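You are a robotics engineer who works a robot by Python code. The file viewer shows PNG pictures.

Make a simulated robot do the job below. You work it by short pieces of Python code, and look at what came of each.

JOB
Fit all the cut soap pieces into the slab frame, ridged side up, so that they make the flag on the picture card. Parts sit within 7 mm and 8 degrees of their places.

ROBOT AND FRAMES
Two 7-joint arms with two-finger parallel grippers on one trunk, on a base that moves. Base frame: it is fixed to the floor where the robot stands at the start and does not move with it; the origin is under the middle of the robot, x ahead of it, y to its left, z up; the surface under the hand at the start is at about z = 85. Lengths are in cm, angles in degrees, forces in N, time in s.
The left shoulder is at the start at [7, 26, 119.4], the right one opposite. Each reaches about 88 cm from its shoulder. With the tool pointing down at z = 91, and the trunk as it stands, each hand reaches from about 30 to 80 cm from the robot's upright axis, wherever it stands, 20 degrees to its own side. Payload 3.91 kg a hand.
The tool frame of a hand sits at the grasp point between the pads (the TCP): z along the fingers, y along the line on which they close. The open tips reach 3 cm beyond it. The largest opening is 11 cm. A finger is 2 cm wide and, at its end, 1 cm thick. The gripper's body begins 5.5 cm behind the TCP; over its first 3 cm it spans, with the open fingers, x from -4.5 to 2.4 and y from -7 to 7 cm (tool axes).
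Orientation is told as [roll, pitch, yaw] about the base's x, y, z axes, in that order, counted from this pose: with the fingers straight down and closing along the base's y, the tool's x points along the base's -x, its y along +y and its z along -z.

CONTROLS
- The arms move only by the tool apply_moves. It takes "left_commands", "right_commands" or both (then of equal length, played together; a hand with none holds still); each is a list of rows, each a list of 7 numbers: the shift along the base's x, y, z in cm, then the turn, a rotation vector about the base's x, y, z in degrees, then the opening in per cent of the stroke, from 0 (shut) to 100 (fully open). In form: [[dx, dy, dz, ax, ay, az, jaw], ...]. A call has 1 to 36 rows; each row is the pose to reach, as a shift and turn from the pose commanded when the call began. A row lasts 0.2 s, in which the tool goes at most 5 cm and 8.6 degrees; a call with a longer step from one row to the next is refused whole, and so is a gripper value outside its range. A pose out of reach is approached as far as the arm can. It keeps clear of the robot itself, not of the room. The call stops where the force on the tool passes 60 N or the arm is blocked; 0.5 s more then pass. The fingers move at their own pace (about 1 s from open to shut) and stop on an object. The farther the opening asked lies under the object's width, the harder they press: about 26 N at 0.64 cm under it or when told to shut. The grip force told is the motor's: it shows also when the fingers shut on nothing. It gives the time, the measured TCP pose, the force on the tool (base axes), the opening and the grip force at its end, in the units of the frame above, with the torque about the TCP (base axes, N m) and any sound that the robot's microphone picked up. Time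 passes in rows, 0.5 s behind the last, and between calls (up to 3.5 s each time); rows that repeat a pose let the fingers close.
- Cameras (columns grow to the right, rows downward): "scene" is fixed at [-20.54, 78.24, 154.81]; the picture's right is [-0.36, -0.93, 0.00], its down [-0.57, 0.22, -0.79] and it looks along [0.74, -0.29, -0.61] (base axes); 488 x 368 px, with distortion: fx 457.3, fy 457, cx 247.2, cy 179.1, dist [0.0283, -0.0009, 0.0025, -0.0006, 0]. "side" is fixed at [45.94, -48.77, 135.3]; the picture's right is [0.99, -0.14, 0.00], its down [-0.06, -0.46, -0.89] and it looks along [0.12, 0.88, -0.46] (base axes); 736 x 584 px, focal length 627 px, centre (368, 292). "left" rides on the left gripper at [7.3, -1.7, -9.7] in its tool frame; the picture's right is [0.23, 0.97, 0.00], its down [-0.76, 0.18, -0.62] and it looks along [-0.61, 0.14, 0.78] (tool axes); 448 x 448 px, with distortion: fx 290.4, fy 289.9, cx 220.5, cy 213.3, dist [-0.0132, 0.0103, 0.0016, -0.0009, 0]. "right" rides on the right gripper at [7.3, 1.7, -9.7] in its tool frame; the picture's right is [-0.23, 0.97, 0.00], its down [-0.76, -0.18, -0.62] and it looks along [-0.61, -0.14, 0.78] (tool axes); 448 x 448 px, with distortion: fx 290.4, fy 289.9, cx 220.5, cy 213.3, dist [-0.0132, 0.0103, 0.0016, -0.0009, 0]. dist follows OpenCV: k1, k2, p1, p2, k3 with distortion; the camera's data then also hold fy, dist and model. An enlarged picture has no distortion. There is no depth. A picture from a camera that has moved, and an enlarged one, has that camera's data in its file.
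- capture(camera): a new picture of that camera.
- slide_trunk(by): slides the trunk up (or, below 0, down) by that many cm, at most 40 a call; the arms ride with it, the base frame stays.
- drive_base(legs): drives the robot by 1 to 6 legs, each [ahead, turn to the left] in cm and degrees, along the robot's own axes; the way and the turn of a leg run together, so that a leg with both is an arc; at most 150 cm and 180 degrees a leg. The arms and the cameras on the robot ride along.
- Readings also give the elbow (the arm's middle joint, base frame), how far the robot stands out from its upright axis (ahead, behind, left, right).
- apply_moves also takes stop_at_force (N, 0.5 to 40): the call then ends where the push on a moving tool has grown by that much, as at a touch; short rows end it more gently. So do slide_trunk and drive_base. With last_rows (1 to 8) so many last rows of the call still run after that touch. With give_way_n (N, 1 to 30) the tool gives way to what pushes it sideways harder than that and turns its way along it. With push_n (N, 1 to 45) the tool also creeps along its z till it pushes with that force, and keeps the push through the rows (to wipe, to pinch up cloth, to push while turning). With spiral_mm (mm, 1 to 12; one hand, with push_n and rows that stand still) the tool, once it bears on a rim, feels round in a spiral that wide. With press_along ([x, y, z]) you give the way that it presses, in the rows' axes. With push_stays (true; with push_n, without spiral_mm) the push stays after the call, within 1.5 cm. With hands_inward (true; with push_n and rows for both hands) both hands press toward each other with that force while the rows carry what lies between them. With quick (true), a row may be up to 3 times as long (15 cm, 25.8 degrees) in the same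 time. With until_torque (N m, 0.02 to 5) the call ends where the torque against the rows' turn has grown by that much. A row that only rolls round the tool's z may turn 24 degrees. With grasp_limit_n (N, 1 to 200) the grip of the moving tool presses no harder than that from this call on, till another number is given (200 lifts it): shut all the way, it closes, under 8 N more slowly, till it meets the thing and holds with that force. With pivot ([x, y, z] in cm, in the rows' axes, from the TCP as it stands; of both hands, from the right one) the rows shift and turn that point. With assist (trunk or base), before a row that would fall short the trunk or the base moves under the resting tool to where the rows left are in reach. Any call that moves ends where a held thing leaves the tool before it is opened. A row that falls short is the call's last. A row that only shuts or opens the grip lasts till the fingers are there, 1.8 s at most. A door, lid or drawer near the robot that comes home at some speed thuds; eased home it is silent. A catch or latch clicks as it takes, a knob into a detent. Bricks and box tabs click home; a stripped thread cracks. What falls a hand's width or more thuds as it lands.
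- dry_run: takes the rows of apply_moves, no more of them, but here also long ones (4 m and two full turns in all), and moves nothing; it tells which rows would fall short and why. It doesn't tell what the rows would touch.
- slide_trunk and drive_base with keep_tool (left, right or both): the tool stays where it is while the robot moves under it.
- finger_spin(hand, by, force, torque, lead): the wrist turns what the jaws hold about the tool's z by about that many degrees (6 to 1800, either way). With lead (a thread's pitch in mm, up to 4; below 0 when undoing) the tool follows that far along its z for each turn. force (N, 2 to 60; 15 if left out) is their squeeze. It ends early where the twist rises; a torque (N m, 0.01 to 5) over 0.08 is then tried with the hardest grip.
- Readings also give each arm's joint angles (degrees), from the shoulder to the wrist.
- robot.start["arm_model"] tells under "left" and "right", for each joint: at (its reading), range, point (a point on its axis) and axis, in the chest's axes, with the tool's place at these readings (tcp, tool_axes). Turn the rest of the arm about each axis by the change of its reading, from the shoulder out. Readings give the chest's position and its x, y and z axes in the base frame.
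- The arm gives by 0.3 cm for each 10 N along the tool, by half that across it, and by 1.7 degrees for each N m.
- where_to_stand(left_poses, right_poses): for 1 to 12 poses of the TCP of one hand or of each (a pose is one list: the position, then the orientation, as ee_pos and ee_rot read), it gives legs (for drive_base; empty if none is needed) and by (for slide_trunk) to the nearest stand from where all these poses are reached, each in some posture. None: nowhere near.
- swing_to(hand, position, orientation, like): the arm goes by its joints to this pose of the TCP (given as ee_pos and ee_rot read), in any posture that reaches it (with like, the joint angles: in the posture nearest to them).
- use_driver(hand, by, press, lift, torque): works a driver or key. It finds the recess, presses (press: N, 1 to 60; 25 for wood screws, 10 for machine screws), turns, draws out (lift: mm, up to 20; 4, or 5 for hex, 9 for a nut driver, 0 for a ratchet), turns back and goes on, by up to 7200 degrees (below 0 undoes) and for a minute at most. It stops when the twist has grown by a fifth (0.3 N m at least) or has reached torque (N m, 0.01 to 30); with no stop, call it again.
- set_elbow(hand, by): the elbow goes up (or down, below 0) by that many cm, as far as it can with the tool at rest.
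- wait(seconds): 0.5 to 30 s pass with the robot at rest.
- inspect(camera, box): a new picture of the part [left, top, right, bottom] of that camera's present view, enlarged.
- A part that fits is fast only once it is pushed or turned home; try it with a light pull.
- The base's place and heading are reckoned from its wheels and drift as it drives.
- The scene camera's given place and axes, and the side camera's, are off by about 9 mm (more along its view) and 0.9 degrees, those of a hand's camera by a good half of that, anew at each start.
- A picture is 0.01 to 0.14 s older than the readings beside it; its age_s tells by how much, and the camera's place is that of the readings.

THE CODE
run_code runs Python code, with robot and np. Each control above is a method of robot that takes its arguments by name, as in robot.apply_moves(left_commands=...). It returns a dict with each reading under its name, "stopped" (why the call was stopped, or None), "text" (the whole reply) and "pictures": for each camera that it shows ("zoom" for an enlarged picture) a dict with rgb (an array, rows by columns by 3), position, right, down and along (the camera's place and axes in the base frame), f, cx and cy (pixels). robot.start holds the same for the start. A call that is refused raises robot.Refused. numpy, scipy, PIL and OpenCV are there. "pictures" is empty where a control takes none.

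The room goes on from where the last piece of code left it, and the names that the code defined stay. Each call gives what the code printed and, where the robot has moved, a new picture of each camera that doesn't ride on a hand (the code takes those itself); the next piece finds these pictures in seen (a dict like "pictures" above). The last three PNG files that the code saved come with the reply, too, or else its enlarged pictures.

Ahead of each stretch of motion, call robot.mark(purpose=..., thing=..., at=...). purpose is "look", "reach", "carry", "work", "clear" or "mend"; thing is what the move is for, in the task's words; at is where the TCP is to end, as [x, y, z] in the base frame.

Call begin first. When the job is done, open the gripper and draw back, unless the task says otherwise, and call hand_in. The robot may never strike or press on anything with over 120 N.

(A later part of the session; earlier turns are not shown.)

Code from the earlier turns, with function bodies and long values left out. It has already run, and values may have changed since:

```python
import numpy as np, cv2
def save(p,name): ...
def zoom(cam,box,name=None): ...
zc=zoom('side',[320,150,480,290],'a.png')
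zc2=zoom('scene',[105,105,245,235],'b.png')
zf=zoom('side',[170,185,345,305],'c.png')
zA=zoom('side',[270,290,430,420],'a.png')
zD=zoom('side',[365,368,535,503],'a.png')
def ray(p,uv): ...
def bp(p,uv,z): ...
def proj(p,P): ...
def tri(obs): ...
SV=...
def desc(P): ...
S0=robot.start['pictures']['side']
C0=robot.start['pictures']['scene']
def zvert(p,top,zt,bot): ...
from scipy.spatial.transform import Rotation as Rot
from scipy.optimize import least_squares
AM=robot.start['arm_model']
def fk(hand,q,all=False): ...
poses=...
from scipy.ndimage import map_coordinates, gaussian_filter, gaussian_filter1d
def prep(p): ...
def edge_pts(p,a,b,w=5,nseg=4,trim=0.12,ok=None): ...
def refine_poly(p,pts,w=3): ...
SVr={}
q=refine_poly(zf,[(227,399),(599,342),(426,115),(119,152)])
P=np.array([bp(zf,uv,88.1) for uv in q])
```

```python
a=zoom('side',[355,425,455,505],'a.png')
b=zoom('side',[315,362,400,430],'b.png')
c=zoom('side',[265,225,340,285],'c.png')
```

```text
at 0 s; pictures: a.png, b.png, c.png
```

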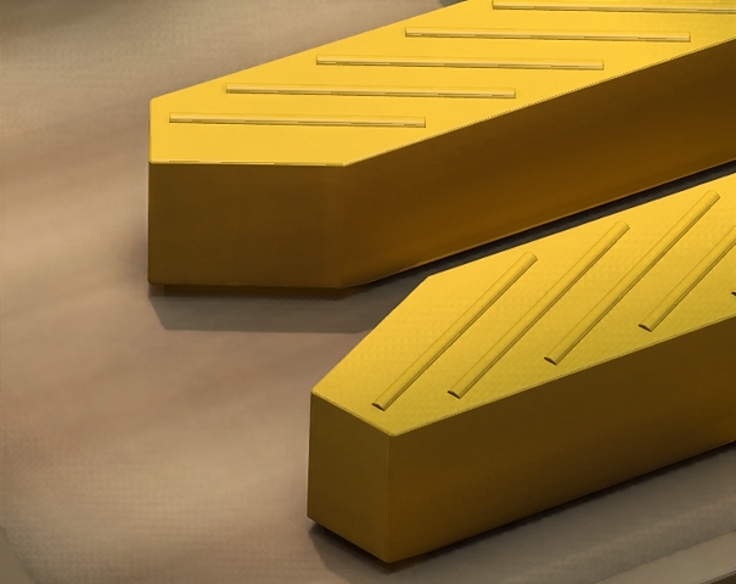

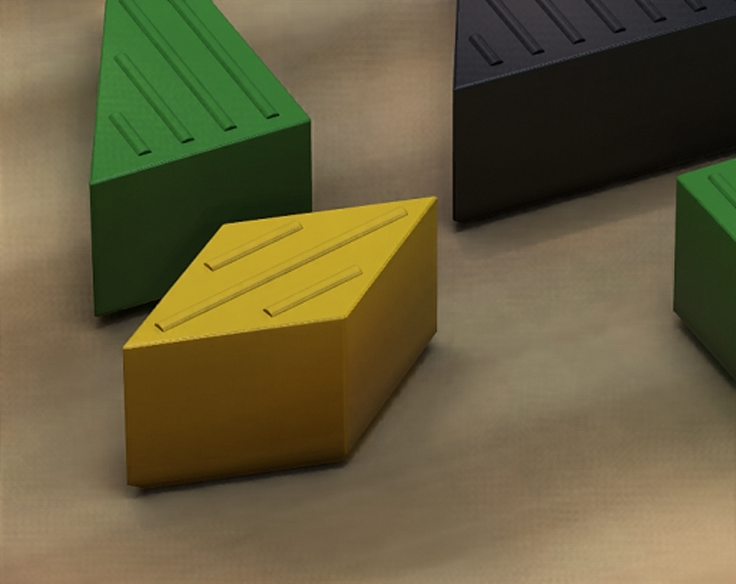

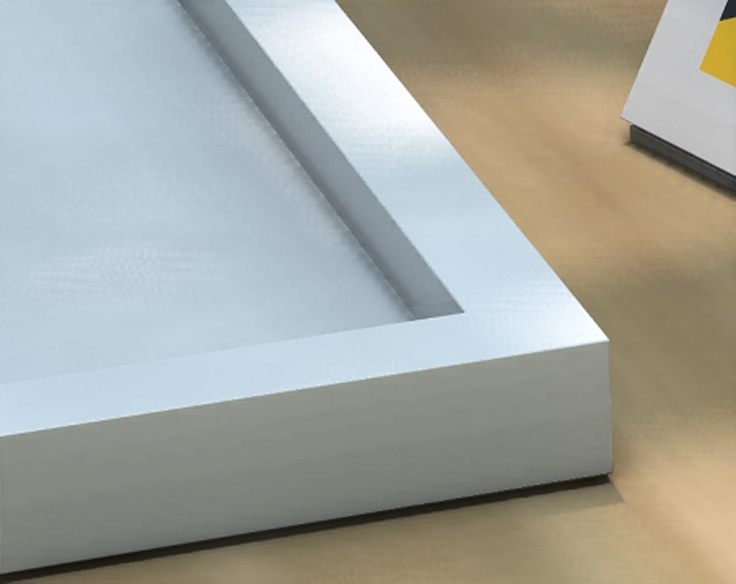

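```python
def R2(a):
    a=np.radians(a); return np.array([[np.cos(a),-np.sin(a)],[np.sin(a),np.cos(a)]])
def centroid(P):
    x,y=P[:,0],P[:,1]; c=x*np.roll(y,-1)-np.roll(x,-1)*y; A=c.sum()/2
    return np.array([((x+np.roll(x,-1))*c).sum(),((y+np.roll(y,-1))*c).sum()])/(6*A),A
def ccw(P):
    P=np.array(P,float); return P if centroid(P)[1]>0 else P[::-1].copy()
def make_templates(gt=7.24,qw=5.36,ql=6.33,bt=7.32,yd=3.2,yw=2.55,ya=14.40,yb=2.93,yc=1.43):
    T={}
    T['GT']=[(0,0),(0,-gt/2),(gt,0)]
    T['GQ']=[(0,0),(0,-ql),(qw,-ql+qw/2),(qw,0)]
    T['BQ']=[(0,0),(0,ql),(-qw,ql-qw/2),(-qw,0)]
    T['BT']=[(0,-bt/2),(0,bt/2),(-bt,0)]
    d=np.array([2,1])/5**.5
    yc=(yw-yb/5**.5)/(2/5**.5)
    p3=np.array([0,-yc])-ya*d; p2=p3+np.array([-2,1])/5**.5*yw/0.8
    T['Y']=[(0,0),(-yb,0),tuple(p2),tuple(p3),(0,-yc)]
    hx=yd*2/5**.5; T['YD']=[(hx,0),(0,hx/2),(-hx,0),(0,-hx/2)]
    out={}
    for k,v in T.items():
        P=ccw(v); P=P-centroid(P)[0]; out[k]=P
        if k not in('BT','YD'): out[k+'m']=ccw(P*[-1,1])
    return out
TP=make_templates()
def fit_rigid(T,P):
    best=None
    for s in range(len(P)):
        Q=np.roll(P,s,0); H=(T-T.mean(0)).T@(Q-Q.mean(0)); a=np.degrees(np.arctan2(H[0,1]-H[1,0],H[0,0]+H[1,1]))
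        t=Q.mean(0)-R2(a)@T.mean(0); e=np.sqrt(((T@R2(a).T+t-Q)**2).sum(1).mean())
        if best is None or e<best[0]: best=(e,t,a)
    return best
PC={}
for k,(z,q) in SVr.items():
    P=ccw([bp(z,uv,88.5)[:2] for uv in q]); ty='YD' if k=='YD' else k[:-1]
    e,t,a,tt=min([fit_rigid(TP[t_],P)+(t_,) for t_ in (ty,ty+'m') if t_ in TP],key=lambda x:x[0])
    PC[k]=dict(type=tt,pose=np.array([t[0],t[1],a])); print(k,tt,round(e,3),PC[k]['pose'])
print(desc(TP['Y']))
DOWN=np.array([[-1,0,0],[0,1,0],[0,0,-1.]])
def toolR(rpy): return Rot.from_euler('xyz',rpy,degrees=True).as_matrix()@DOWN
def ik_pos(hand,Pc,q0,w=0.02):
    lo=np.array([r[0] for r in AM[hand]['range']])[:6]+3; hi=np.array([r[1] for r in AM[hand]['range']])[:6]-3
    q0=np.clip(np.array(q0[:6],float),lo+.01,hi-.01); mid=(lo+hi)/2
    def f(q):
        P,T=fk(hand,list(q)+[0]); return np.r_[P-Pc,30*(T[:,2]-[0,0,-1]),0.0005*(q-q0),0.05*((q-mid)/(hi-lo)*2)**3]
    s=least_squares(f,q0,bounds=(lo,hi),max_nfev=60)
    P,T=fk(hand,list(s.x)+[0]); return s.x,np.linalg.norm(s.fun[:6]),np.degrees(np.arctan2(-T[1,0],-T[0,0]))
test={'GT3':(86.5,30.3),'GT4':(87.2,22.2),'Y4':(84.4,7.9),'Y2':(62.2,.8),'GT1':(46.9,28.4),'YD':(52,13.8),'GQ3':(82.1,40.2),'f1':(30,81),'f2':(41,83.5),'f3':(36,55),'f4':(47,58)}
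for hand,st in [('right',(0.3,22.5,90)),('right',(4,22,80)),('right',(6,23,65)),('right',(8,26,50))]:
    print(hand,st,'u',round(st[0]*.951+st[1]*.31,1))
    for k,xy in test.items():
        pc=np.r_[R2(-st[2])@(np.array(xy)-st[:2]),91-119.4]
        q,e,y0=ik_pos(hand,pc,AM[hand]['at']); print('  ',k,q.round(0),round(e,2),'yaw at q7=0:',round(y0+st[2]))
```

```text
GT1 GT 0.023 [ 46.91  28.39 112.24]
GT2 GTm 0.008 [ 50.82  19.3  -70.7 ]
GQ1 GQm 0.025 [ 56.62  32.3  -75.54]
BT1 BT 0.022 [ 57.72  21.31 -72.73]
YD YD 0.017 [  51.94   13.77 -148.48]
BQ1 BQm 0.026 [ 64.31  35.11 -71.66]
BT2 BT 0.024 [ 67.66  26.85 111.39]
GQ2 GQ 0.019 [  74.1    37.47 -168.07]
GQ3 GQm 0.014 [ 82.11  40.48 100.65]
BQ2 BQm 0.016 [ 77.33  28.52 100.66]
BQ3 BQ 0.025 [71.07 16.14 13.16]
GT3 GTm 0.014 [ 86.54  30.28 -73.32]
GT4 GT 0.043 [87.23 22.15 18.88]
BQ4 BQ 0.035 [  79.27   19.76 -160.73]
GQ4 GQ 0.021 [ 61.3   13.35 109.19]
Y1 Y 0.021 [ 61.92   6.16 170.65]
Y2 Ym 0.018 [63.45  1.22 43.74]
Y3 Y 0.019 [ 83.75  12.89 170.67]
Y4 Ym 0.019 [85.73  8.27 43.77]
(array([ 2.93, 14.31,  3.19, 14.4 ,  1.39]), array([ 90.  , 153.43,  53.13, 126.87, 116.57]))
right (0.3, 22.5, 90) u 7.3
   GT3 [ 55. 106. -90.  52. -67.  28.] 0.0 yaw at q7=0: 132
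   GT4 [  66.  109. -104.   45.  -68.   31.] 0.0 yaw at q7=0: 121
   Y4 [  69.  121. -121.   48.  -56.   39.] 0.0 yaw at q7=0: 117
   Y2 [  44.  142. -143.  106.   -4.   19.] 0.0 yaw at q7=0: 140
   GT1 [  4. 125. -95. 141.  -0. -10.] 5.95 yaw at q7=0: 177
   YD [  30.  137. -135.  137.    3.   -8.] 0.0 yaw at q7=0: 148
   GQ3 [ 51. 103. -75.  66. -72.  17.] 0.0 yaw at q7=0: 147
   f1 [ 106.   29. -127.   86.  -62.   16.] 0.0 yaw at q7=0: 236
   f2 [ 104.   35. -129.   71.  -64.   21.] 0.0 yaw at q7=0: 217
   f3 [ 122.   53. -144.  141.  -58.   -7.] 1.04 yaw at q7=0: 257
   f4 [ 117.   75. -128.  127.  -77.   -2.] 0.0 yaw at q7=0: 229
right (4, 22, 80) u 10.6
   GT3 [ 63.  98. -75.  66. -80.   8.] 0.0 yaw at q7=0: 139
   GT4 [ 53. 106. -81.  69. -68.  19.] 0.0 yaw at q7=0: 137
   Y4 [  60.  120. -100.   73.  -58.   24.] 0.0 yaw at q7=0: 129
   Y2 [  36.  139. -127.  120.   -9.    8.] 0.0 yaw at q7=0: 141
   GT1 [-34. 129. -49. 141.  -0. -10.] 9.1 yaw at q7=0: 194
   YD [  21.  130. -116.  141.   -0.  -11.] 3.54 yaw at q7=0: 153
   GQ3 [ 133.   87. -144.   71.  -81.    6.] 1.22 yaw at q7=0: 153
   f1 [ 103.    8. -126.   70.  -61.   24.] 0.0 yaw at q7=0: 234
   f2 [ 101.   13. -130.   55.  -63.   30.] 0.0 yaw at q7=0: 215
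   f3 [ 111.   36. -126.  136.  -62.   -5.] 0.0 yaw at q7=0: -97
   f4 [ 112.   51. -128.  122.  -66.    1.] 0.0 yaw at q7=0: 236
right (6, 23, 65) u 12.8
   GT3 [ 113.   75. -129.   70.  -76.   11.] 0.0 yaw at q7=0: 149
   GT4 [ 129.   85. -139.   70.  -81.    7.] 0.0 yaw at q7=0: 139
   Y4 [ 54. 106. -76.  80. -71.  12.] 0.0 yaw at q7=0: 133
   Y2 [ 60. 135. -98. 129. -55.  -1.] 0.0 yaw at q7=0: 147
   GT1 [ 117.   64. -144.  141.  -60.   -6.] 8.82 yaw at q7=0: 223
   YD [-17. 126. -70. 141.  -0. -10.] 6.44 yaw at q7=0: 167
   GQ3 [ 111.   64. -130.   76.  -71.   14.] 0.0 yaw at q7=0: 165
   f1 [ 101.  -20. -138.   45.  -55.   42.] 0.08 yaw at q7=0: 229
   f2 [  94.  -16. -144.   26.  -60.   49.] 1.2 yaw at q7=0: 210
   f3 [ 109.   16. -122.  124.  -58.    1.] 0.0 yaw at q7=0: -102
   f4 [ 109.   28. -125.  111.  -60.    6.] 0.0 yaw at q7=0: 235
right (8, 26, 50) u 15.7
   GT3 [ 107.   54. -131.   69.  -68.   19.] 0.0 yaw at q7=0: 155
   GT4 [ 110.   64. -131.   72.  -71.   15.] 0.0 yaw at q7=0: 147
   Y4 [ 127.   84. -137.   79.  -81.    5.] 0.0 yaw at q7=0: 134
   Y2 [ 60. 118. -83. 132. -67.  -3.] 0.0 yaw at q7=0: 155
   GT1 [ 115.   36. -144.  141.  -48.   -7.] 6.74 yaw at q7=0: -130
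   YD [-42. 139. -36. 141.   0. -10.] 6.75 yaw at q7=0: 178
   GQ3 [ 105.   43. -130.   71.  -66.   20.] 0.0 yaw at q7=0: 169
   f1 [ 91. -20. -98.  52. -76.   5.] 6.64 yaw at q7=0: 213
   f2 [  98.  -20. -126.   44.  -58.   31.] 6.3 yaw at q7=0: 213
   f3 [ 108.   -1. -118.  115.  -58.    5.] 0.0 yaw at q7=0: -107
   f4 [ 107.    9. -122.  103.  -58.   11.] 0.0 yaw at q7=0: -128
at 0 s; pictures: none, as the robot has not moved
```

```python
def dry(hand,pts,cur,yaw0):
    rows=[[*(np.array(p[:3])-cur),0,0,p[3]-yaw0,50] for p in pts]
    return robot.dry_run(**{hand+'_commands':rows})
def stand_from_shoulder(hand,sh,h):
    return np.array(sh)-R2(h)@np.array([7,26 if hand=='left' else -26])
def tolocal(st,h,p): return np.r_[R2(-h)@(np.array(p[:2])-st)+[0.07,0.03],p[2]]
cur={'left':np.array(robot.start['left_ee_pos']),'right':np.array(robot.start['right_ee_pos'])}
for hand,sh,h in [('right',(25,24),60),('left',(25,24),-60)]:
    st=stand_from_shoulder(hand,sh,h); print(hand,st)
    W=[(52,40,100),(63.4,1.2,96),(63.4,1.2,91),(63.4,1.2,96),(55,40,96),(30,81,96),(30,81,92),(55,40,96),(85.7,8.3,96),(85.7,8.3,91),(55,40,96),(41,83,92)]
    pts=[np.r_[tolocal(st,h,p),0] for p in W]
    r=dry(hand,pts,cur[hand],0); print(r.keys()); print(r['text'])
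```

```text
right [-1.02 30.94]
dict_keys(['stopped', 'text', 'right hand would fall short', 'pictures'])
right hand would fall short: row 1, 2, 3, 4, 5, 6, 7, 8, 9, 10, 11, 12 (row 1: joint 5, 7 at its end (1 is at the shoulder); short by 17.0 cm and 0.0 degrees; another posture of the arm reaches the last pose; with assist the robot looks for a place from which the rows are in reach)
left [-1.02 17.06]
dict_keys(['stopped', 'text', 'left hand would fall short', 'pictures'])
left hand would fall short: row 6, 7, 8 (row 6: joint 2, 3 at its end (1 is at the shoulder); short by 14.7 cm and 0.0 degrees; another posture of the arm reaches the last pose; with assist the robot looks for a place from which the rows are in reach)
at 0 s; pictures: scene, side
```

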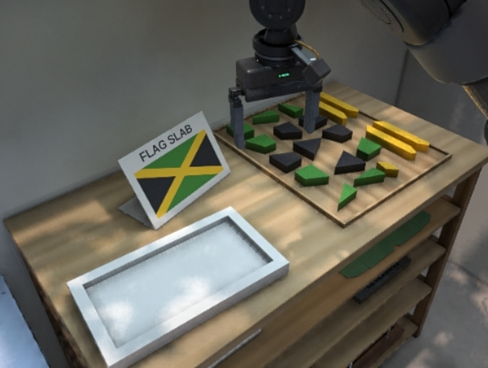

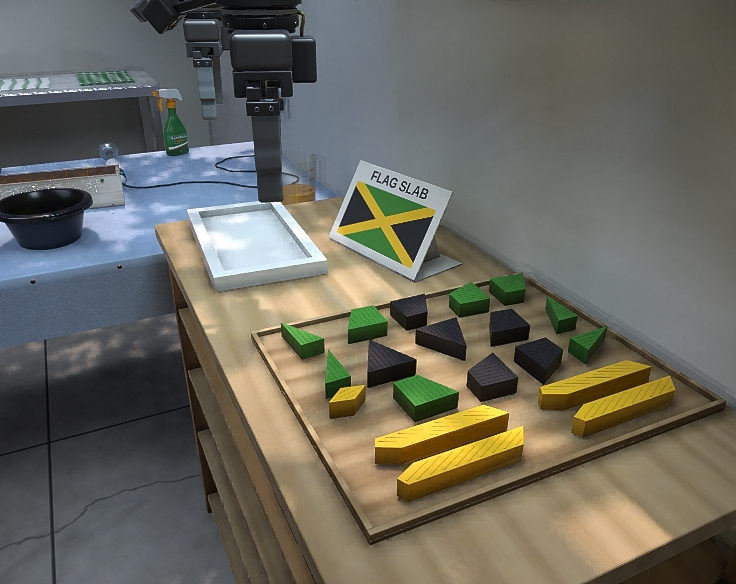

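```python
def trial(hand,sh,h,W,dz=0):
    st=stand_from_shoulder(hand,sh,h); pts=[]
    S=np.array([7,26 if hand=='left' else -26])
    for p in W:
        l=tolocal(st,h,p); l[2]-=dz; a=np.degrees(np.arctan2(*(l[:2]-S)[::-1]))
        yaw=(a-150) if hand=='right' else (a-130)
        pts.append(np.r_[l,yaw])
    r=dry(hand,pts,cur[hand],0); return st,r['text']
W=[(55,40,98),(63.4,1.2,95),(63.4,1.2,91),(55,42,96),(30.5,80,93),(55,42,96),(85.7,8.3,91),(55,42,96),(41,82,92)]
for hand,sh,h in [('right',(25,24),50),('right',(25,24),55),('right',(25,24),60),('right',(25,24),65),('right',(25,24),70),('left',(25,24),-50),('left',(25,24),-60),('left',(25,24),-70)]:
    try:
        st,t=trial(hand,sh,h,W); print(hand,h,st,t)
    except Exception as e: print(e)
```

```text
right 50 [ 0.58 35.35] right hand would fall short: row 2, 3, 4 (row 2: joint 3, 5 at its end (1 is at the shoulder); short by 28.6 cm and 43.0 degrees; another posture of the arm reaches the last pose; with assist the robot looks for a place from which the rows are in reach)
right 55 [-0.31 33.18] right hand would fall short: row 2, 3, 4, 7, 8 (row 2: joint 3, 5 at its end (1 is at the shoulder); short by 31.5 cm and 47.0 degrees; another posture of the arm reaches the last pose; with assist the robot looks for a place from which the rows are in reach)
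right 60 [-1.02 30.94] right hand would fall short: row 2, 3, 4, 7, 8 (row 2: joint 3, 5 at its end (1 is at the shoulder); short by 34.9 cm and 51.0 degrees; another posture of the arm reaches the last pose; with assist the robot looks for a place from which the rows are in reach)
right 65 [-1.52 28.64] right hand would fall short: row 2, 3, 4, 7, 8 (row 2: joint 3, 5 at its end (1 is at the shoulder); short by 37.5 cm and 55.0 degrees; another posture of the arm reaches the last pose; with assist the robot looks for a place from which the rows are in reach)
right 70 [-1.83 26.31] right hand would fall short: row 1, 2, 3, 4, 7, 8 (row 1: joint 3, 5 at its end (1 is at the shoulder); short by 1.2 cm and 4.0 degrees; another posture of the arm reaches the last pose; with assist the robot looks for a place from which the rows are in reach)
left -50 [ 0.58 12.65] left hand would fall short: row 7 (row 7: joint 1, 2 at its end (1 is at the shoulder); short by 1.0 cm and 1.0 degrees; another posture of the arm reaches the last pose; with assist the robot looks for a place from which the rows are in reach)
left -60 [-1.02 17.06] left hand would fall short: row 5, 6 (row 5: joint 2, 3 at its end (1 is at the shoulder); short by 12.9 cm and 16.0 degrees; another posture of the arm reaches the last pose; with assist the robot looks for a place from which the rows are in reach)
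left -70 [-1.83 21.69] left hand would fall short: row 5, 6, 9 (row 5: joint 2, 3 at its end (1 is at the shoulder); short by 22.7 cm and 26.0 degrees; another posture of the arm reaches the last pose; with assist the robot looks for a place from which the rows are in reach)
at 0 s; pictures: scene, side
```

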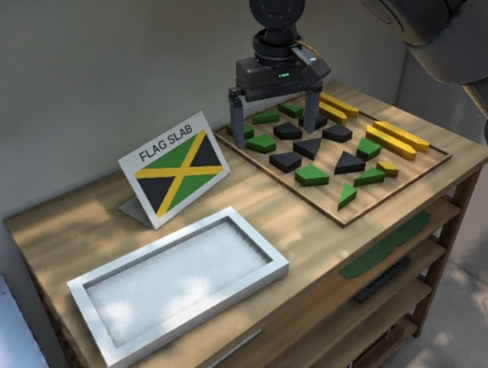

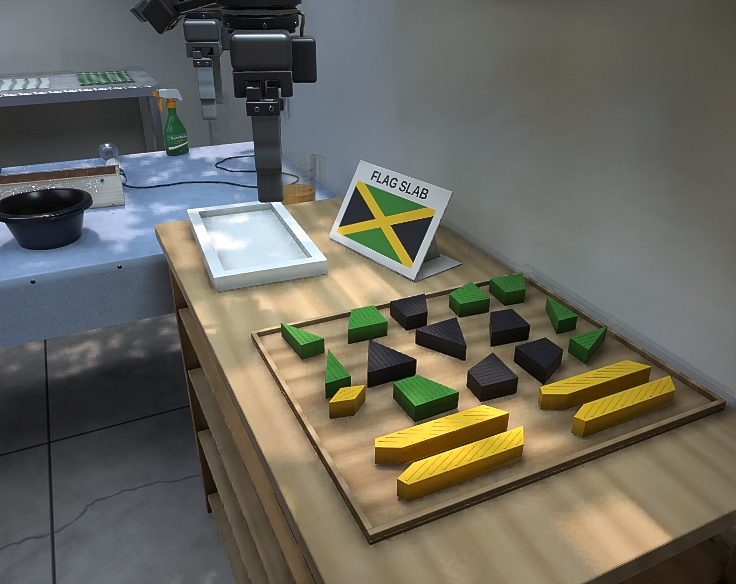

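```python
import re,time
def short_rows(r,hand):
    k=hand+' hand would fall short'
    t=r['text']
    m=re.search(r'fall short: row ([\d, ]+)',t)
    return ([int(x) for x in m.group(1).replace(' ','').strip(',').split(',')] if m else []),t
def sweep(hand,rad,a0,a1,z):
    S=np.array([7.07,26 if hand=='left' else -26]); A=np.arange(a0,a1,5*np.sign(a1-a0))[:34]
    pts=[np.r_[S+45*np.array([np.cos(np.radians(a0)),np.sin(np.radians(a0))]),100,a0-(150 if hand=='right' else 130)]]
    pts+=[np.r_[S+rad*np.array([np.cos(np.radians(a)),np.sin(np.radians(a))]),z,a-(150 if hand=='right' else 130)] for a in A]
    s,t=short_rows(dry(hand,pts,cur[hand],0),hand)
    if not s: return 'all'
    return (None if s[0]<=2 else A[s[0]-3], re.search(r'\(row \d+: ([^;(]*)',t).group(1))
t0=time.time()
for z in (91,81):
  for rad in (22,28,35,45,55,60,63):
    print(z,rad,'R',sweep('right',rad,-10,-120,z),sweep('right',rad,-10,70,z),'L',sweep('left',rad,80,-10,z),sweep('left',rad,80,180,z))
print(time.time()-t0)
```

```text
91 22 R (None, 'joint 3, 4 at its end ') (None, 'joint 3, 4 at its end ') L (None, 'joint 4 at its end ') (None, 'joint 4 at its end ')
91 28 R (np.int64(-45), 'joint 3, 4, 5 at its end ') (np.int64(60), "the arm would meet the robot's body") L (np.int64(0), 'joint 1, 2, 4 at its end ') (np.int64(130), 'joint 2, 3 at its end ')
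91 35 R (np.int64(-45), 'joint 3, 5 at its end ') all L (np.int64(0), 'joint 1, 2 at its end ') (np.int64(130), 'joint 2, 3 at its end ')
91 45 R (np.int64(-50), 'joint 3, 5 at its end ') (np.int64(60), 'joint 2, 5 at its end ') L (np.int64(5), 'joint 1, 2 at its end ') (np.int64(130), 'joint 2, 3 at its end ')
91 55 R (np.int64(-60), 'joint 3, 5 at its end ') (np.int64(45), 'joint 2, 5 at its end ') L (np.int64(20), 'joint 1, 2 at its end ') (np.int64(135), 'joint 2, 3 at its end ')
91 60 R (np.int64(-70), 'joint 3, 5 at its end ') (np.int64(35), 'joint 2, 5 at its end ') L (np.int64(30), 'joint 1, 2 at its end ') (np.int64(135), 'joint 2, 3 at its end ')
91 63 R all (np.int64(30), 'joint 2 at its end ') L (np.int64(45), 'joint 1 at its end ') (np.int64(150), 'joint 2, 3 at its end ')
81 22 R all (np.int64(60), "the arm would meet the robot's body") L all (np.int64(160), 'joint 1, 4, 5 at its end ')
81 28 R all all L all (np.int64(130), 'joint 2, 3 at its end ')
81 35 R all all L all (np.int64(130), 'joint 2, 3 at its end ')
81 45 R all (np.int64(60), 'joint 2, 5 at its end ') L all (np.int64(130), 'joint 2, 3 at its end ')
81 55 R all (np.int64(45), 'joint 2, 5 at its end ') L all (np.int64(135), 'joint 2, 3 at its end ')
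81 60 R all (np.int64(35), 'joint 2 at its end ') L all (np.int64(135), 'joint 2, 3 at its end ')
81 63 R all (np.int64(25), 'joint 2, 3 at its end ') L all (np.int64(130), 'joint 1, 4 at its end ')
26.77199625968933
at 0 s; pictures: scene, side
```

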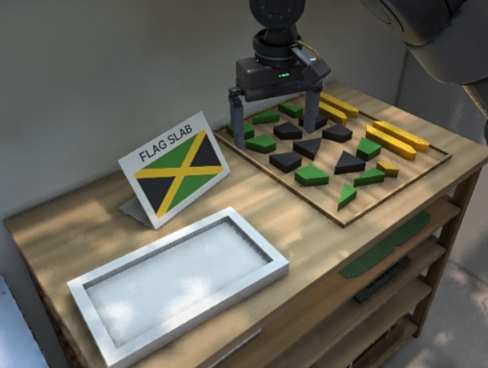

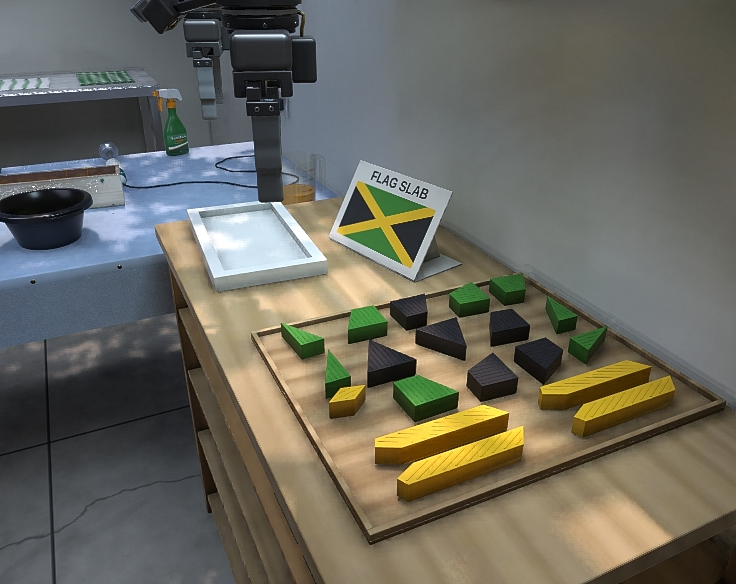

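```python
def endpose(legs,x=0.27,y=0.01,h=0):
    for a,t in legs:
        if abs(t)<1e-6: x+=a*np.cos(np.radians(h)); y+=a*np.sin(np.radians(h))
        else:
            r=a/np.radians(t); x+=r*(np.sin(np.radians(h+t))-np.sin(np.radians(h))); y+=-r*(np.cos(np.radians(h+t))-np.cos(np.radians(h)))
        h+=t
    return x,y,h
U=np.array([.951,.31]); V=np.array([-.31,.951])
for hand in ('right','left'):
  for u in (80,86,92,96,100,104,110):
    p=U*u+V*5
    r=robot.where_to_stand(**{hand+'_poses':[[p[0],p[1],91,0,0,-90]]})
    if r.get('legs') is not None:
        e=endpose(r['legs']); print(hand,u,r['legs'],r.get('by'),np.round(e,1),'gap',round(42.5-U@e[:2],1),'rel',e[2]-18)
    else: print(hand,u,r['text'])
```

```text
right 80 [[0.0, 45.0], [10.61, 0.0], [0.0, 15.0]] 0.0 [ 7.8  7.5 60. ] gap 32.8 rel 42.0
right 86 [[0.0, 63.4], [16.77, 0.0], [0.0, -3.4]] 0.0 [ 7.8 15.  60. ] gap 30.5 rel 42.0
right 92 [[0.0, 63.4], [16.77, 0.0], [0.0, 26.6]] 0.0 [ 7.8 15.  90. ] gap 30.5 rel 72.0
right 96 [[0.0, 63.4], [16.77, 0.0], [0.0, 26.6]] -10.0 [ 7.8 15.  90. ] gap 30.5 rel 72.0
right 100 [[0.0, 63.4], [16.77, 0.0], [0.0, 26.6]] -10.0 [ 7.8 15.  90. ] gap 30.5 rel 72.0
right 104 legs: None
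by: None
right 110 legs: None
by: None
left 80 [[0.0, -26.6], [16.77, 0.0], [0.0, 26.6]] 0.0 [15.3 -7.5  0. ] gap 30.3 rel -18.0
left 86 [[0.0, -26.6], [16.77, 0.0], [0.0, 11.6]] 0.0 [ 15.3  -7.5 -15. ] gap 30.3 rel -33.0
left 92 [[0.0, -26.6], [16.77, 0.0], [0.0, -3.4]] -10.0 [ 15.3  -7.5 -30. ] gap 30.3 rel -48.0
left 96 [[0.0, 63.4], [16.77, 0.0], [0.0, -123.4]] -10.0 [  7.8  15.  -60. ] gap 30.5 rel -78.0
left 100 [[0.0, 63.4], [16.77, 0.0], [0.0, -123.4]] -10.0 [  7.8  15.  -60. ] gap 30.5 rel -78.0
left 104 legs: None
by: None
left 110 legs: None
by: None
at 0 s; pictures: scene, side
```

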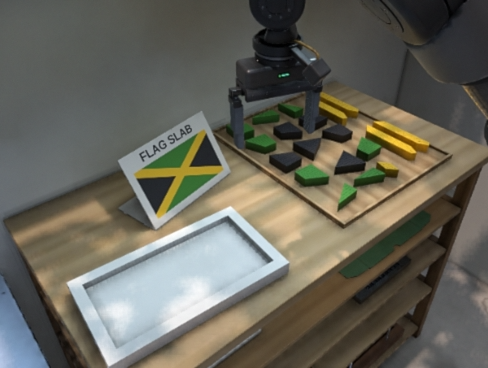

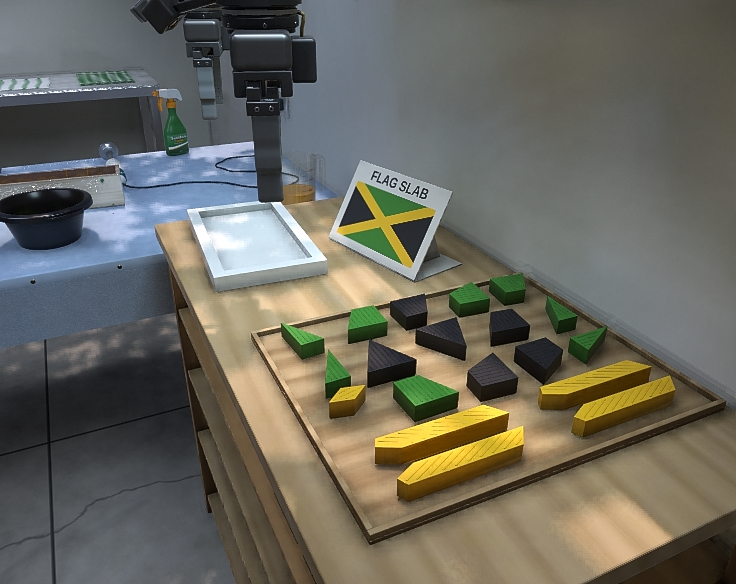

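```python
a=zoom('scene',[300,0,488,200],'a.png')
b=zoom('scene',[0,150,200,368],'b.png')
c=zoom('side',[140,0,520,300],'c.png')
```

```text
at 0 s; pictures: a.png, b.png, c.png
```

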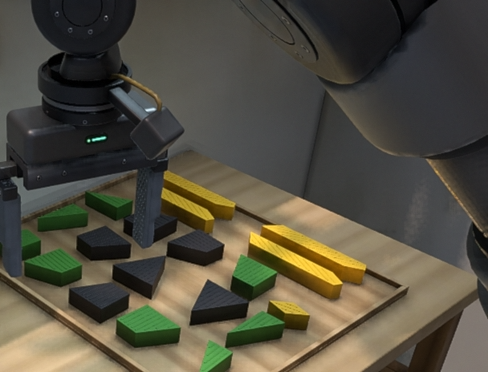

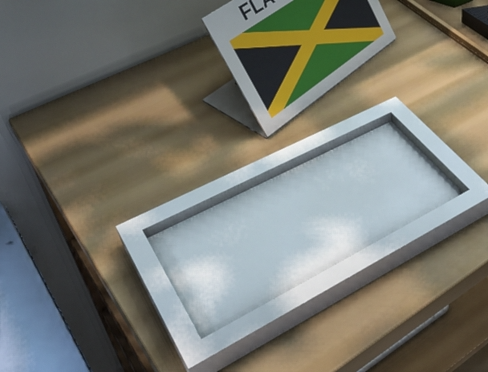

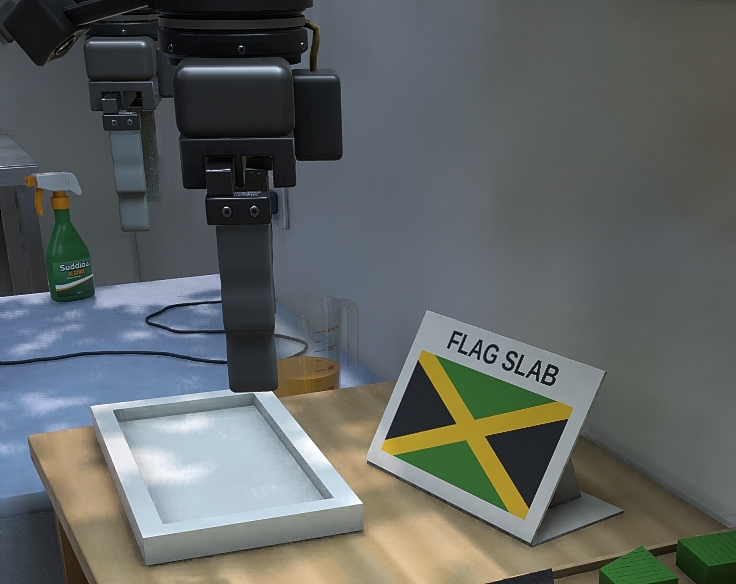

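```python
print('back corner',bp(a,(190,150),85.3),bp(a,(190,150),85.3)[:2]@U, bp(b,(10,119),85.3), bp(b,(10,119),85.3)[:2]@U)
from scipy.optimize import linprog
SL={'GT_I':('GT',0),'GT_III':('GT',180),'GT_II':('GTm',0),'GT_IV':('GTm',180),
    'GQ_I':('GQ',0),'GQ_III':('GQ',180),'GQ_II':('GQm',0),'GQ_IV':('GQm',180),
    'BQ_I':('BQ',0),'BQ_III':('BQ',180),'BQ_II':('BQm',0),'BQ_IV':('BQm',180),
    'BT_P':('BT',0),'BT_N':('BT',180),'Y_I':('Y',0),'Y_III':('Y',180),'Y_II':('Ym',0),'Y_IV':('Ym',180),'YD':('YD',0)}
def layout(W,H,gw,g,gy=None):
    """outer pieces at gw from walls, g from each other; yellow centred in what is left"""
    Wh,Hh=W/2,H/2; c={}
    T=TP['GQ']; c['GQ']=np.array([g/2-T[:,0].min(),Hh-gw-T[:,1].max()]); x1=c['GQ'][0]+T[:,0].max()+g
    T=TP['GT']; c['GT']=np.array([x1-T[:,0].min(),Hh-gw-T[:,1].max()])
    T=TP['BQ']; c['BQ']=np.array([Wh-gw-T[:,0].max(),g/2-T[:,1].min()]); x2=c['BQ'][0]+T[:,0].min()-g
    T=TP['BT']; c['BT']=np.array([x2-T[:,0].max(),0])
    n=np.array([-1,2])/5**.5; d=np.array([2,1])/5**.5
    up=min(((TP[k]+c[k])@n).min() for k in('GQ','GT')); lo=max(((TP[k]+c[k])@n).max() for k in('BQ','BT'))
    T=TP['Y']; cn=(up+lo)/2-((T@n).max()+(T@n).min())/2
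    s=min((Wh-gw-T[:,0].max()-cn*n[0])/d[0],(Hh-gw-T[:,1].max()-cn*n[1])/d[1]); c['Y']=cn*n+s*d
    info=dict(lane_gap=(up-lo-((T@n).max()-(T@n).min()))/2,lane_c=(up+lo)/2,yd_gap=((T+c['Y'])@np.array([1,2])/5**.5).min()-(TP['YD']@np.array([1,2])/5**.5).max())
    out={}
    for k,(ty,th) in SL.items():
        if ty=='YD': out[k]=np.zeros(3); continue
        p=c[ty.rstrip('m')]*([-1,1] if ty.endswith('m') else 1); out[k]=np.r_[R2(th)@p,th]
    return out,info
LAY,info=layout(31.9,16.1,0.06,0.08); print(info)
FR=np.array([38.44,69.70,103.76])
def comp(A,B): return np.r_[A[:2]+R2(A[2])@B[:2],A[2]+B[2]]
def inv(A): return np.r_[-(R2(-A[2])@A[:2]),-A[2]]
def poly(ty,pose): return TP[ty]@R2(pose[2]).T+pose[:2]
def rad(p,sh): d=p[:2]-sh; return round(float(np.linalg.norm(d)),1),round(float(np.degrees(np.arctan2(d[1],d[0]))))
for sh in [(26,24),(27,25)]:
    print(sh,{k:rad(v['pose'],np.array(sh)) for k,v in PC.items()}); print({k:rad(comp(FR,v),np.array(sh)) for k,v in LAY.items()})
W=[(55,40,98),(47,28,91),(63.4,1.2,95),(63.4,1.2,91),(55,42,96),(30.5,80,93),(55,42,96),(85.7,8.3,91),(55,42,96),(41,83,92)]
W2=[(55,40,98),(87,22,95),(87,22,91),(87,22,95),(55,42,96),(32,80,93),(55,42,96),(86.8,28.6,91),(55,42,96),(35,57,92),(52,14,91)]
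for dz in (10,13):
 for h in (65,72,80,90):
  for WW in (W,W2):
    try: st,t=trial('right',(27,25),h,WW,dz); print(dz,h,st,t[:150])
    except Exception as e: print(e)
```

```text
back corner [105.46  -3.54  85.3 ] 99.19058166141224 [ 69.94 100.91  85.3 ] 97.79852513400256
{'lane_gap': np.float64(0.15384743762236575), 'lane_c': np.float64(0.029068883707497717), 'yd_gap': np.float64(0.16651694869615952)}
(26, 24) {'GT1': (21.4, 12), 'GT2': (25.3, -11), 'GQ1': (31.7, 15), 'BT1': (31.8, -5), 'YD': (27.9, -22), 'BQ1': (39.9, 16), 'BT2': (41.8, 4), 'GQ2': (50.0, 16), 'GQ3': (58.5, 16), 'BQ2': (51.5, 5), 'BQ3': (45.7, -10), 'GT3': (60.9, 6), 'GT4': (61.3, -2), 'BQ4': (53.4, -5), 'GQ4': (36.9, -17), 'Y1': (40.1, -26), 'Y2': (43.8, -31), 'Y3': (58.8, -11), 'Y4': (61.8, -15)}
{'GT_I': (51.9, 86), 'GT_III': (44.8, 62), 'GT_II': (37.2, 78), 'GT_IV': (57.6, 73), 'GQ_I': (47.3, 82), 'GQ_III': (48.2, 68), 'GQ_II': (42.7, 80), 'GQ_IV': (52.3, 71), 'BQ_I': (58.5, 83), 'BQ_III': (37.9, 61), 'BQ_II': (34.6, 68), 'BQ_IV': (60.5, 79), 'BT_P': (54.5, 79), 'BT_N': (40.5, 69), 'Y_I': (53.2, 83), 'Y_III': (42.8, 64), 'Y_II': (38.0, 74), 'Y_IV': (56.7, 75), 'YD': (47.4, 75)}
(27, 25) {'GT1': (20.2, 10), 'GT2': (24.5, -13), 'GQ1': (30.5, 14), 'BT1': (30.9, -7), 'YD': (27.3, -24), 'BQ1': (38.7, 15), 'BT2': (40.7, 3), 'GQ2': (48.7, 15), 'GQ3': (57.2, 16), 'BQ2': (50.4, 4), 'BQ3': (44.9, -11), 'GT3': (59.8, 5), 'GT4': (60.3, -3), 'BQ4': (52.5, -6), 'GQ4': (36.2, -19), 'Y1': (39.7, -28), 'Y2': (43.5, -33), 'Y3': (58.0, -12), 'Y4': (61.1, -16)}
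{'GT_I': (50.8, 87), 'GT_III': (43.5, 63), 'GT_II': (36.1, 79), 'GT_IV': (56.3, 73), 'GQ_I': (46.2, 83), 'GQ_III': (46.9, 68), 'GQ_II': (41.6, 81), 'GQ_IV': (51.0, 72), 'BQ_I': (57.4, 84), 'BQ_III': (36.5, 62), 'BQ_II': (33.3, 69), 'BQ_IV': (59.4, 80), 'BT_P': (53.3, 80), 'BT_N': (39.3, 70), 'Y_I': (52.1, 84), 'Y_III': (41.5, 65), 'Y_II': (36.8, 75), 'Y_IV': (55.5, 76), 'YD': (46.1, 76)}
10 65 [ 0.48 29.64] right hand would fall short: row 2, 3 (row 2: joint 3, 4 at its end (1 is at the shoulder); short by 4.2 cm and 5.0 degrees; another posture of the ar
10 65 [ 0.48 29.64] right hand would fall short: row 11 (row 11: joint 3, 4 at its end (1 is at the shoulder); short by 28.8 cm and 62.0 degrees; another posture of the a
10 72 [ 0.11 26.38] right hand would fall short: row 1, 2, 6, 7, 10 (row 1: joint 3, 4 at its end (1 is at the shoulder); short by 22.2 cm and 65.0 degrees; another postu
10 72 [ 0.11 26.38] right hand would fall short: row 1, 11 (row 1: joint 3, 4 at its end (1 is at the shoulder); short by 22.2 cm and 65.0 degrees; another posture of the
10 80 [ 0.18 22.62] right hand would fall short: row 1, 2, 3, 4, 5 (row 1: joint 3, 4 at its end (1 is at the shoulder); short by 31.3 cm and 90.0 degrees; another postur
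10 80 [ 0.18 22.62] right hand would fall short: row 1, 2, 3, 4, 5, 11 (row 1: joint 3, 4 at its end (1 is at the shoulder); short by 31.3 cm and 90.0 degrees; another po
10 90 [ 1. 18.] right hand would fall short: row 1, 2, 3, 4, 5, 6 (row 1: joint 3, 4 at its end (1 is at the shoulder); short by 39.4 cm and 113.0 degrees; another po
10 90 [ 1. 18.] right hand would fall short: row 1, 2, 3, 4, 5, 6, 11 (row 1: joint 3, 4 at its end (1 is at the shoulder); short by 39.4 cm and 113.0 degrees; anothe
13 65 [ 0.48 29.64] every row is in reach
13 65 [ 0.48 29.64] every row is in reach
13 72 [ 0.11 26.38] every row is in reach
13 72 [ 0.11 26.38] every row is in reach
13 80 [ 0.18 22.62] right hand would fall short: row 1, 2, 3, 4, 5, 8 (row 1: joint 3, 4 at its end (1 is at the shoulder); short by 32.8 cm and 92.0 degrees; another pos
13 80 [ 0.18 22.62] right hand would fall short: row 1, 2, 3, 4, 5 (row 1: joint 3, 4 at its end (1 is at the shoulder); short by 32.8 cm and 92.0 degrees; another postur
13 90 [ 1. 18.] right hand would fall short: row 1, 2, 3, 4, 5, 6 (row 1: joint 3, 4 at its end (1 is at the shoulder); short by 40.1 cm and 113.0 degrees; another po
13 90 [ 1. 18.] right hand would fall short: row 1, 2, 3, 4, 5, 6 (row 1: joint 3, 4 at its end (1 is at the shoulder); short by 40.1 cm and 113.0 degrees; another po
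at 0 s; pictures: scene, side
```

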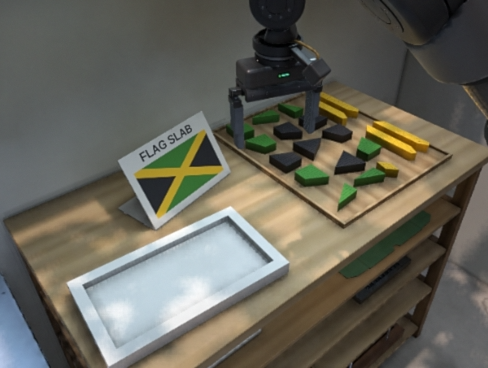

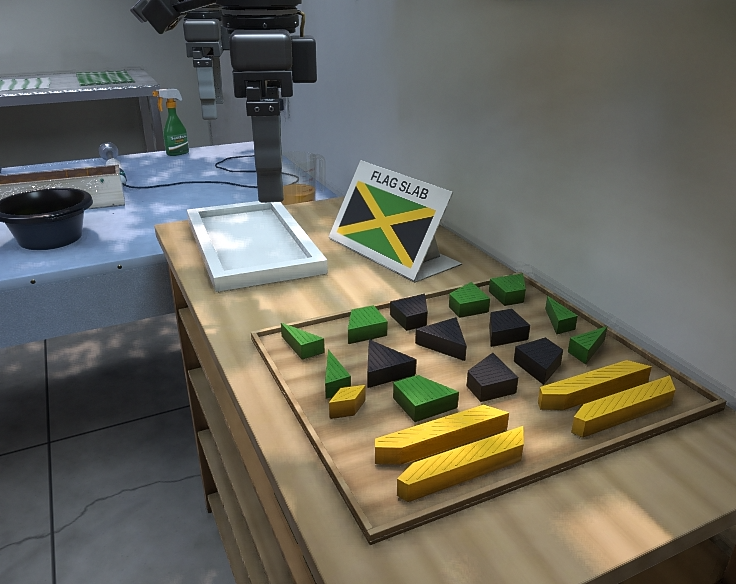

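```python
W=[(45,62,100),(52,42,98),(46.5,27,98),(46.5,27,91),(50.5,18,98),(63.4,1.2,97),(63.4,1.2,91),(55,42,97),(29.5,81,97),(55,42,97),(86.2,8.3,91)]
W2=[(45,62,100),(55,42,97),(87.5,22,96),(87.5,22,91),(55,42,97),(38,84,92),(55,42,97),(87.3,28.6,91),(55,42,97),(35,57,97),(52,35,98),(52,14,98)]
for sh in [(27,25),(25.5,25),(28,24)]:
 for dz in (12,14,16):
  for h in (58,65,72):
    o=[]
    for WW in (W,W2):
      try: st,t=trial('right',sh,h,WW,dz); o.append(t.replace('right hand would fall short: ','').replace('(1 is at the shoulder)','')[:75])
      except Exception as e: o.append(str(e))
    print(sh,dz,h,st.round(1),'gap',round(42.5-st@U,1),o)
```

```text
(27, 25) 12 58 [ 1.2 32.8] gap 31.1 ['row 3, 4, 5, 6 (row 3: joint 3, 4 at its end ; short by 9.2 cm and 16.0 deg', 'every row is in reach']
(27, 25) 12 65 [ 0.5 29.6] gap 32.9 ['row 3, 4, 5, 6 (row 3: joint 3, 4 at its end ; short by 9.4 cm and 16.0 deg', 'every row is in reach']
(27, 25) 12 72 [ 0.1 26.4] gap 34.2 ['row 3, 4, 5, 6 (row 3: joint 4 at its end ; short by 9.8 cm and 17.0 degree', 'every row is in reach']
(27, 25) 14 58 [ 1.2 32.8] gap 31.1 ['row 3, 4 (row 3: joint 3, 4 at its end ; short by 7.4 cm and 13.0 degrees; ', 'every row is in reach']
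(27, 25) 14 65 [ 0.5 29.6] gap 32.9 ['row 3, 4 (row 3: joint 4 at its end ; short by 7.9 cm and 14.0 degrees; ano', 'every row is in reach']
(27, 25) 14 72 [ 0.1 26.4] gap 34.2 ['row 3, 4 (row 3: joint 4 at its end ; short by 8.1 cm and 14.0 degrees; ano', 'every row is in reach']
(27, 25) 16 58 [ 1.2 32.8] gap 31.1 ['row 3 (row 3: joint 3, 4 at its end ; short by 4.9 cm and 9.0 degrees; anot', 'every row is in reach']
(27, 25) 16 65 [ 0.5 29.6] gap 32.9 ['row 3 (row 3: joint 3, 4 at its end ; short by 5.1 cm and 9.0 degrees; anot', 'every row is in reach']
(27, 25) 16 72 [ 0.1 26.4] gap 34.2 ['row 3 (row 3: joint 4 at its end ; short by 5.8 cm and 10.0 degrees; anothe', 'every row is in reach']
(25.5, 25) 12 58 [-0.3 32.8] gap 32.6 ['row 3, 4 (row 3: joint 3, 4 at its end ; short by 7.0 cm and 12.0 degrees; ', 'every row is in reach']
(25.5, 25) 12 65 [-1.  29.6] gap 34.3 ['row 3, 4 (row 3: joint 3, 4 at its end ; short by 7.6 cm and 13.0 degrees; ', 'every row is in reach']
(25.5, 25) 12 72 [-1.4 26.4] gap 35.6 ['row 3, 4 (row 3: joint 4 at its end ; short by 8.0 cm and 14.0 degrees; ano', 'every row is in reach']
(25.5, 25) 14 58 [-0.3 32.8] gap 32.6 ['row 3 (row 3: joint 3, 4 at its end ; short by 5.1 cm and 9.0 degrees; anot', 'every row is in reach']
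(25.5, 25) 14 65 [-1.  29.6] gap 34.3 ['row 3 (row 3: joint 4 at its end ; short by 5.8 cm and 10.0 degrees; anothe', 'every row is in reach']
(25.5, 25) 14 72 [-1.4 26.4] gap 35.6 ['row 3 (row 3: joint 4 at its end ; short by 6.0 cm and 10.0 degrees; anothe', 'every row is in reach']
(25.5, 25) 16 58 [-0.3 32.8] gap 32.6 ['row 3 (row 3: joint 3, 4 at its end ; short by 2.5 cm and 4.0 degrees; anot', 'every row is in reach']
(25.5, 25) 16 65 [-1.  29.6] gap 34.3 ['row 3 (row 3: joint 3, 4 at its end ; short by 2.9 cm and 5.0 degrees; anot', 'every row is in reach']
(25.5, 25) 16 72 [-1.4 26.4] gap 35.6 ['row 3 (row 3: joint 4 at its end ; short by 3.0 cm and 5.0 degrees; another', 'every row is in reach']
(28, 24) 12 58 [ 2.2 31.8] gap 30.5 ['row 3, 4, 5, 6 (row 3: joint 3, 4 at its end ; short by 9.8 cm and 17.0 deg', 'row 12 (row 12: joint 3, 4 at its end ; short by 16.4 cm and 36.0 degrees; ']
(28, 24) 12 65 [ 1.5 28.6] gap 32.2 ['row 3, 4, 5, 6 (row 3: joint 3, 4 at its end ; short by 9.7 cm and 17.0 deg', 'row 12 (row 12: joint 4 at its end ; short by 17.0 cm and 39.0 degrees; ano']
(28, 24) 12 72 [ 1.1 25.4] gap 33.6 ['row 3, 4, 5, 6 (row 3: joint 3, 4 at its end ; short by 10.1 cm and 17.0 de', 'row 12 (row 12: joint 4 at its end ; short by 17.6 cm and 40.0 degrees; ano']
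(28, 24) 14 58 [ 2.2 31.8] gap 30.5 ['row 3, 4, 5 (row 3: joint 3, 4 at its end ; short by 7.9 cm and 14.0 degree', 'every row is in reach']
(28, 24) 14 65 [ 1.5 28.6] gap 32.2 ['row 3, 4, 5 (row 3: joint 3, 4 at its end ; short by 8.2 cm and 14.0 degree', 'every row is in reach']
(28, 24) 14 72 [ 1.1 25.4] gap 33.6 ['row 3, 4 (row 3: joint 3, 4 at its end ; short by 8.2 cm and 14.0 degrees; ', 'every row is in reach']
(28, 24) 16 58 [ 2.2 31.8] gap 30.5 ['row 3 (row 3: joint 3, 4 at its end ; short by 5.7 cm and 10.0 degrees; ano', 'every row is in reach']
(28, 24) 16 65 [ 1.5 28.6] gap 32.2 ['row 3 (row 3: joint 3, 4 at its end ; short by 6.0 cm and 10.0 degrees; ano', 'every row is in reach']
(28, 24) 16 72 [ 1.1 25.4] gap 33.6 ['row 3 (row 3: joint 3, 4 at its end ; short by 6.1 cm and 10.0 degrees; ano', 'every row is in reach']
at 0 s; pictures: scene, side
```

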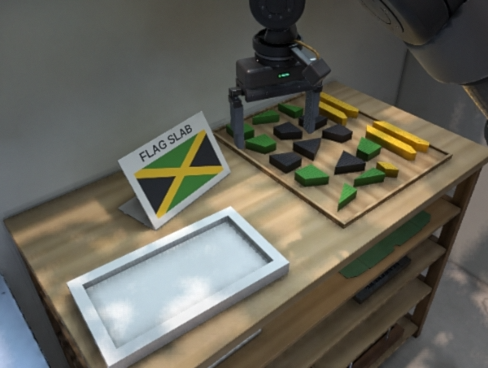

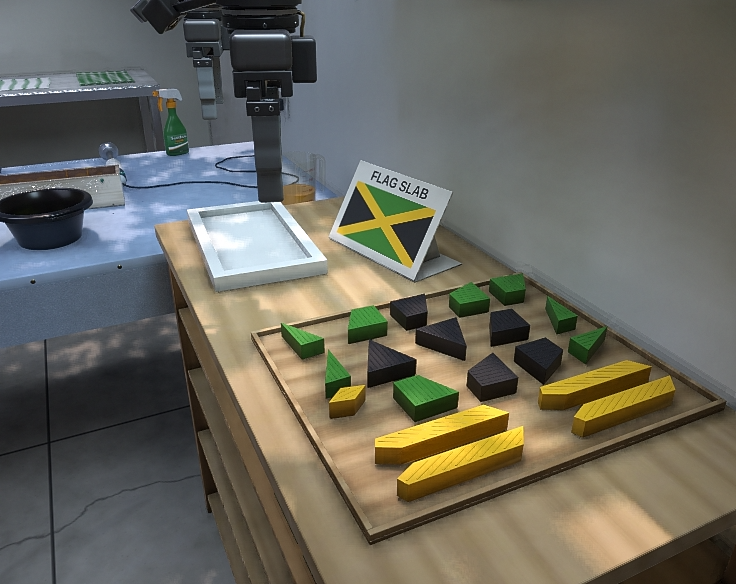

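```python
import pickle
robot.mark(purpose='reach',thing='soap pieces on the tray',at=[46.5,27,95])
r=robot.drive_base(legs=[[0,93],[28.3,0],[0,-25]]); print(r['text'])
if not r['stopped']:
    r=robot.slide_trunk(by=16); print(r['text'])
ST=r
p=robot.capture(camera='right')['pictures']['right']; save(p,'r.png')
```

```text
time: 7.8
left_ee_pos: [-37.03, 80.59, 118.23]
left_ee_rot: [-0.1, 0.0, 68.3]
left_ft_force: [-0.8, 0.2, 0.7]
left_torque: [-0.02, -0.01, 0.01]
left_opening: 10.96
left_finger_force: 0.0
left_joint angles: [-0.4, 135.5, 2.4, 111.4, -71.0, 42.3, 120.0]
left_elbow: [-46.58, 57.34, 146.59]
right_ee_pos: [7.0, 72.83, 120.32]
right_ee_rot: [0.0, 0.0, 68.3]
right_ft_force: [-0.1, -0.2, 0.0]
right_torque: [0.01, -0.03, 0.01]
right_opening: 10.99
right_finger_force: 0.2
right_joint angles: [142.9, -14.8, -114.7, 78.5, -59.5, 57.4, -172.1]
right_elbow: [22.17, 50.37, 147.33]
trunk travel left (down, up): [-70.4, 23.6]
robot x, y, heading: [-1.8, 28.3, 68.2]
stands out: [49.5, 28.4, 60.4, 32.9]
chest position: [-1.77, 28.0, 119.49]
chest axes: [[0.371, 0.9286, 0.0004], [-0.9286, 0.371, -0.0005], [-0.0006, -0.0001, 1.0]]
time: 10.3
left_ee_pos: [-37.09, 80.48, 134.08]
left_ee_rot: [-0.1, 0.1, 68.3]
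left_ft_force: [-0.5, -0.3, -0.1]
left_torque: [0.0, 0.02, 0.0]
left_opening: 10.96
left_finger_force: 0.0
left_joint angles: [-0.4, 135.7, 2.2, 111.4, -70.8, 42.4, 120.0]
left_elbow: [-46.39, 56.94, 162.49]
right_ee_pos: [6.95, 72.97, 136.2]
right_ee_rot: [0.0, 0.1, 68.3]
right_ft_force: [-0.6, -0.3, -0.2]
right_torque: [0.0, -0.01, -0.03]
right_opening: 10.99
right_finger_force: 0.1
right_joint angles: [142.9, -14.8, -114.7, 78.4, -59.7, 57.6, -172.3]
right_elbow: [22.04, 50.78, 163.29]
trunk travel left (down, up): [-86.4, 7.6]
robot x, y, heading: [-1.8, 28.3, 68.2]
stands out: [49.7, 28.4, 60.3, 32.9]
chest position: [-1.65, 28.09, 135.21]
chest axes: [[0.3711, 0.9286, -0.0006], [-0.9286, 0.3711, -0.0006], [-0.0004, 0.0008, 1.0]]
at 10 s; pictures: scene, side, r.png
```

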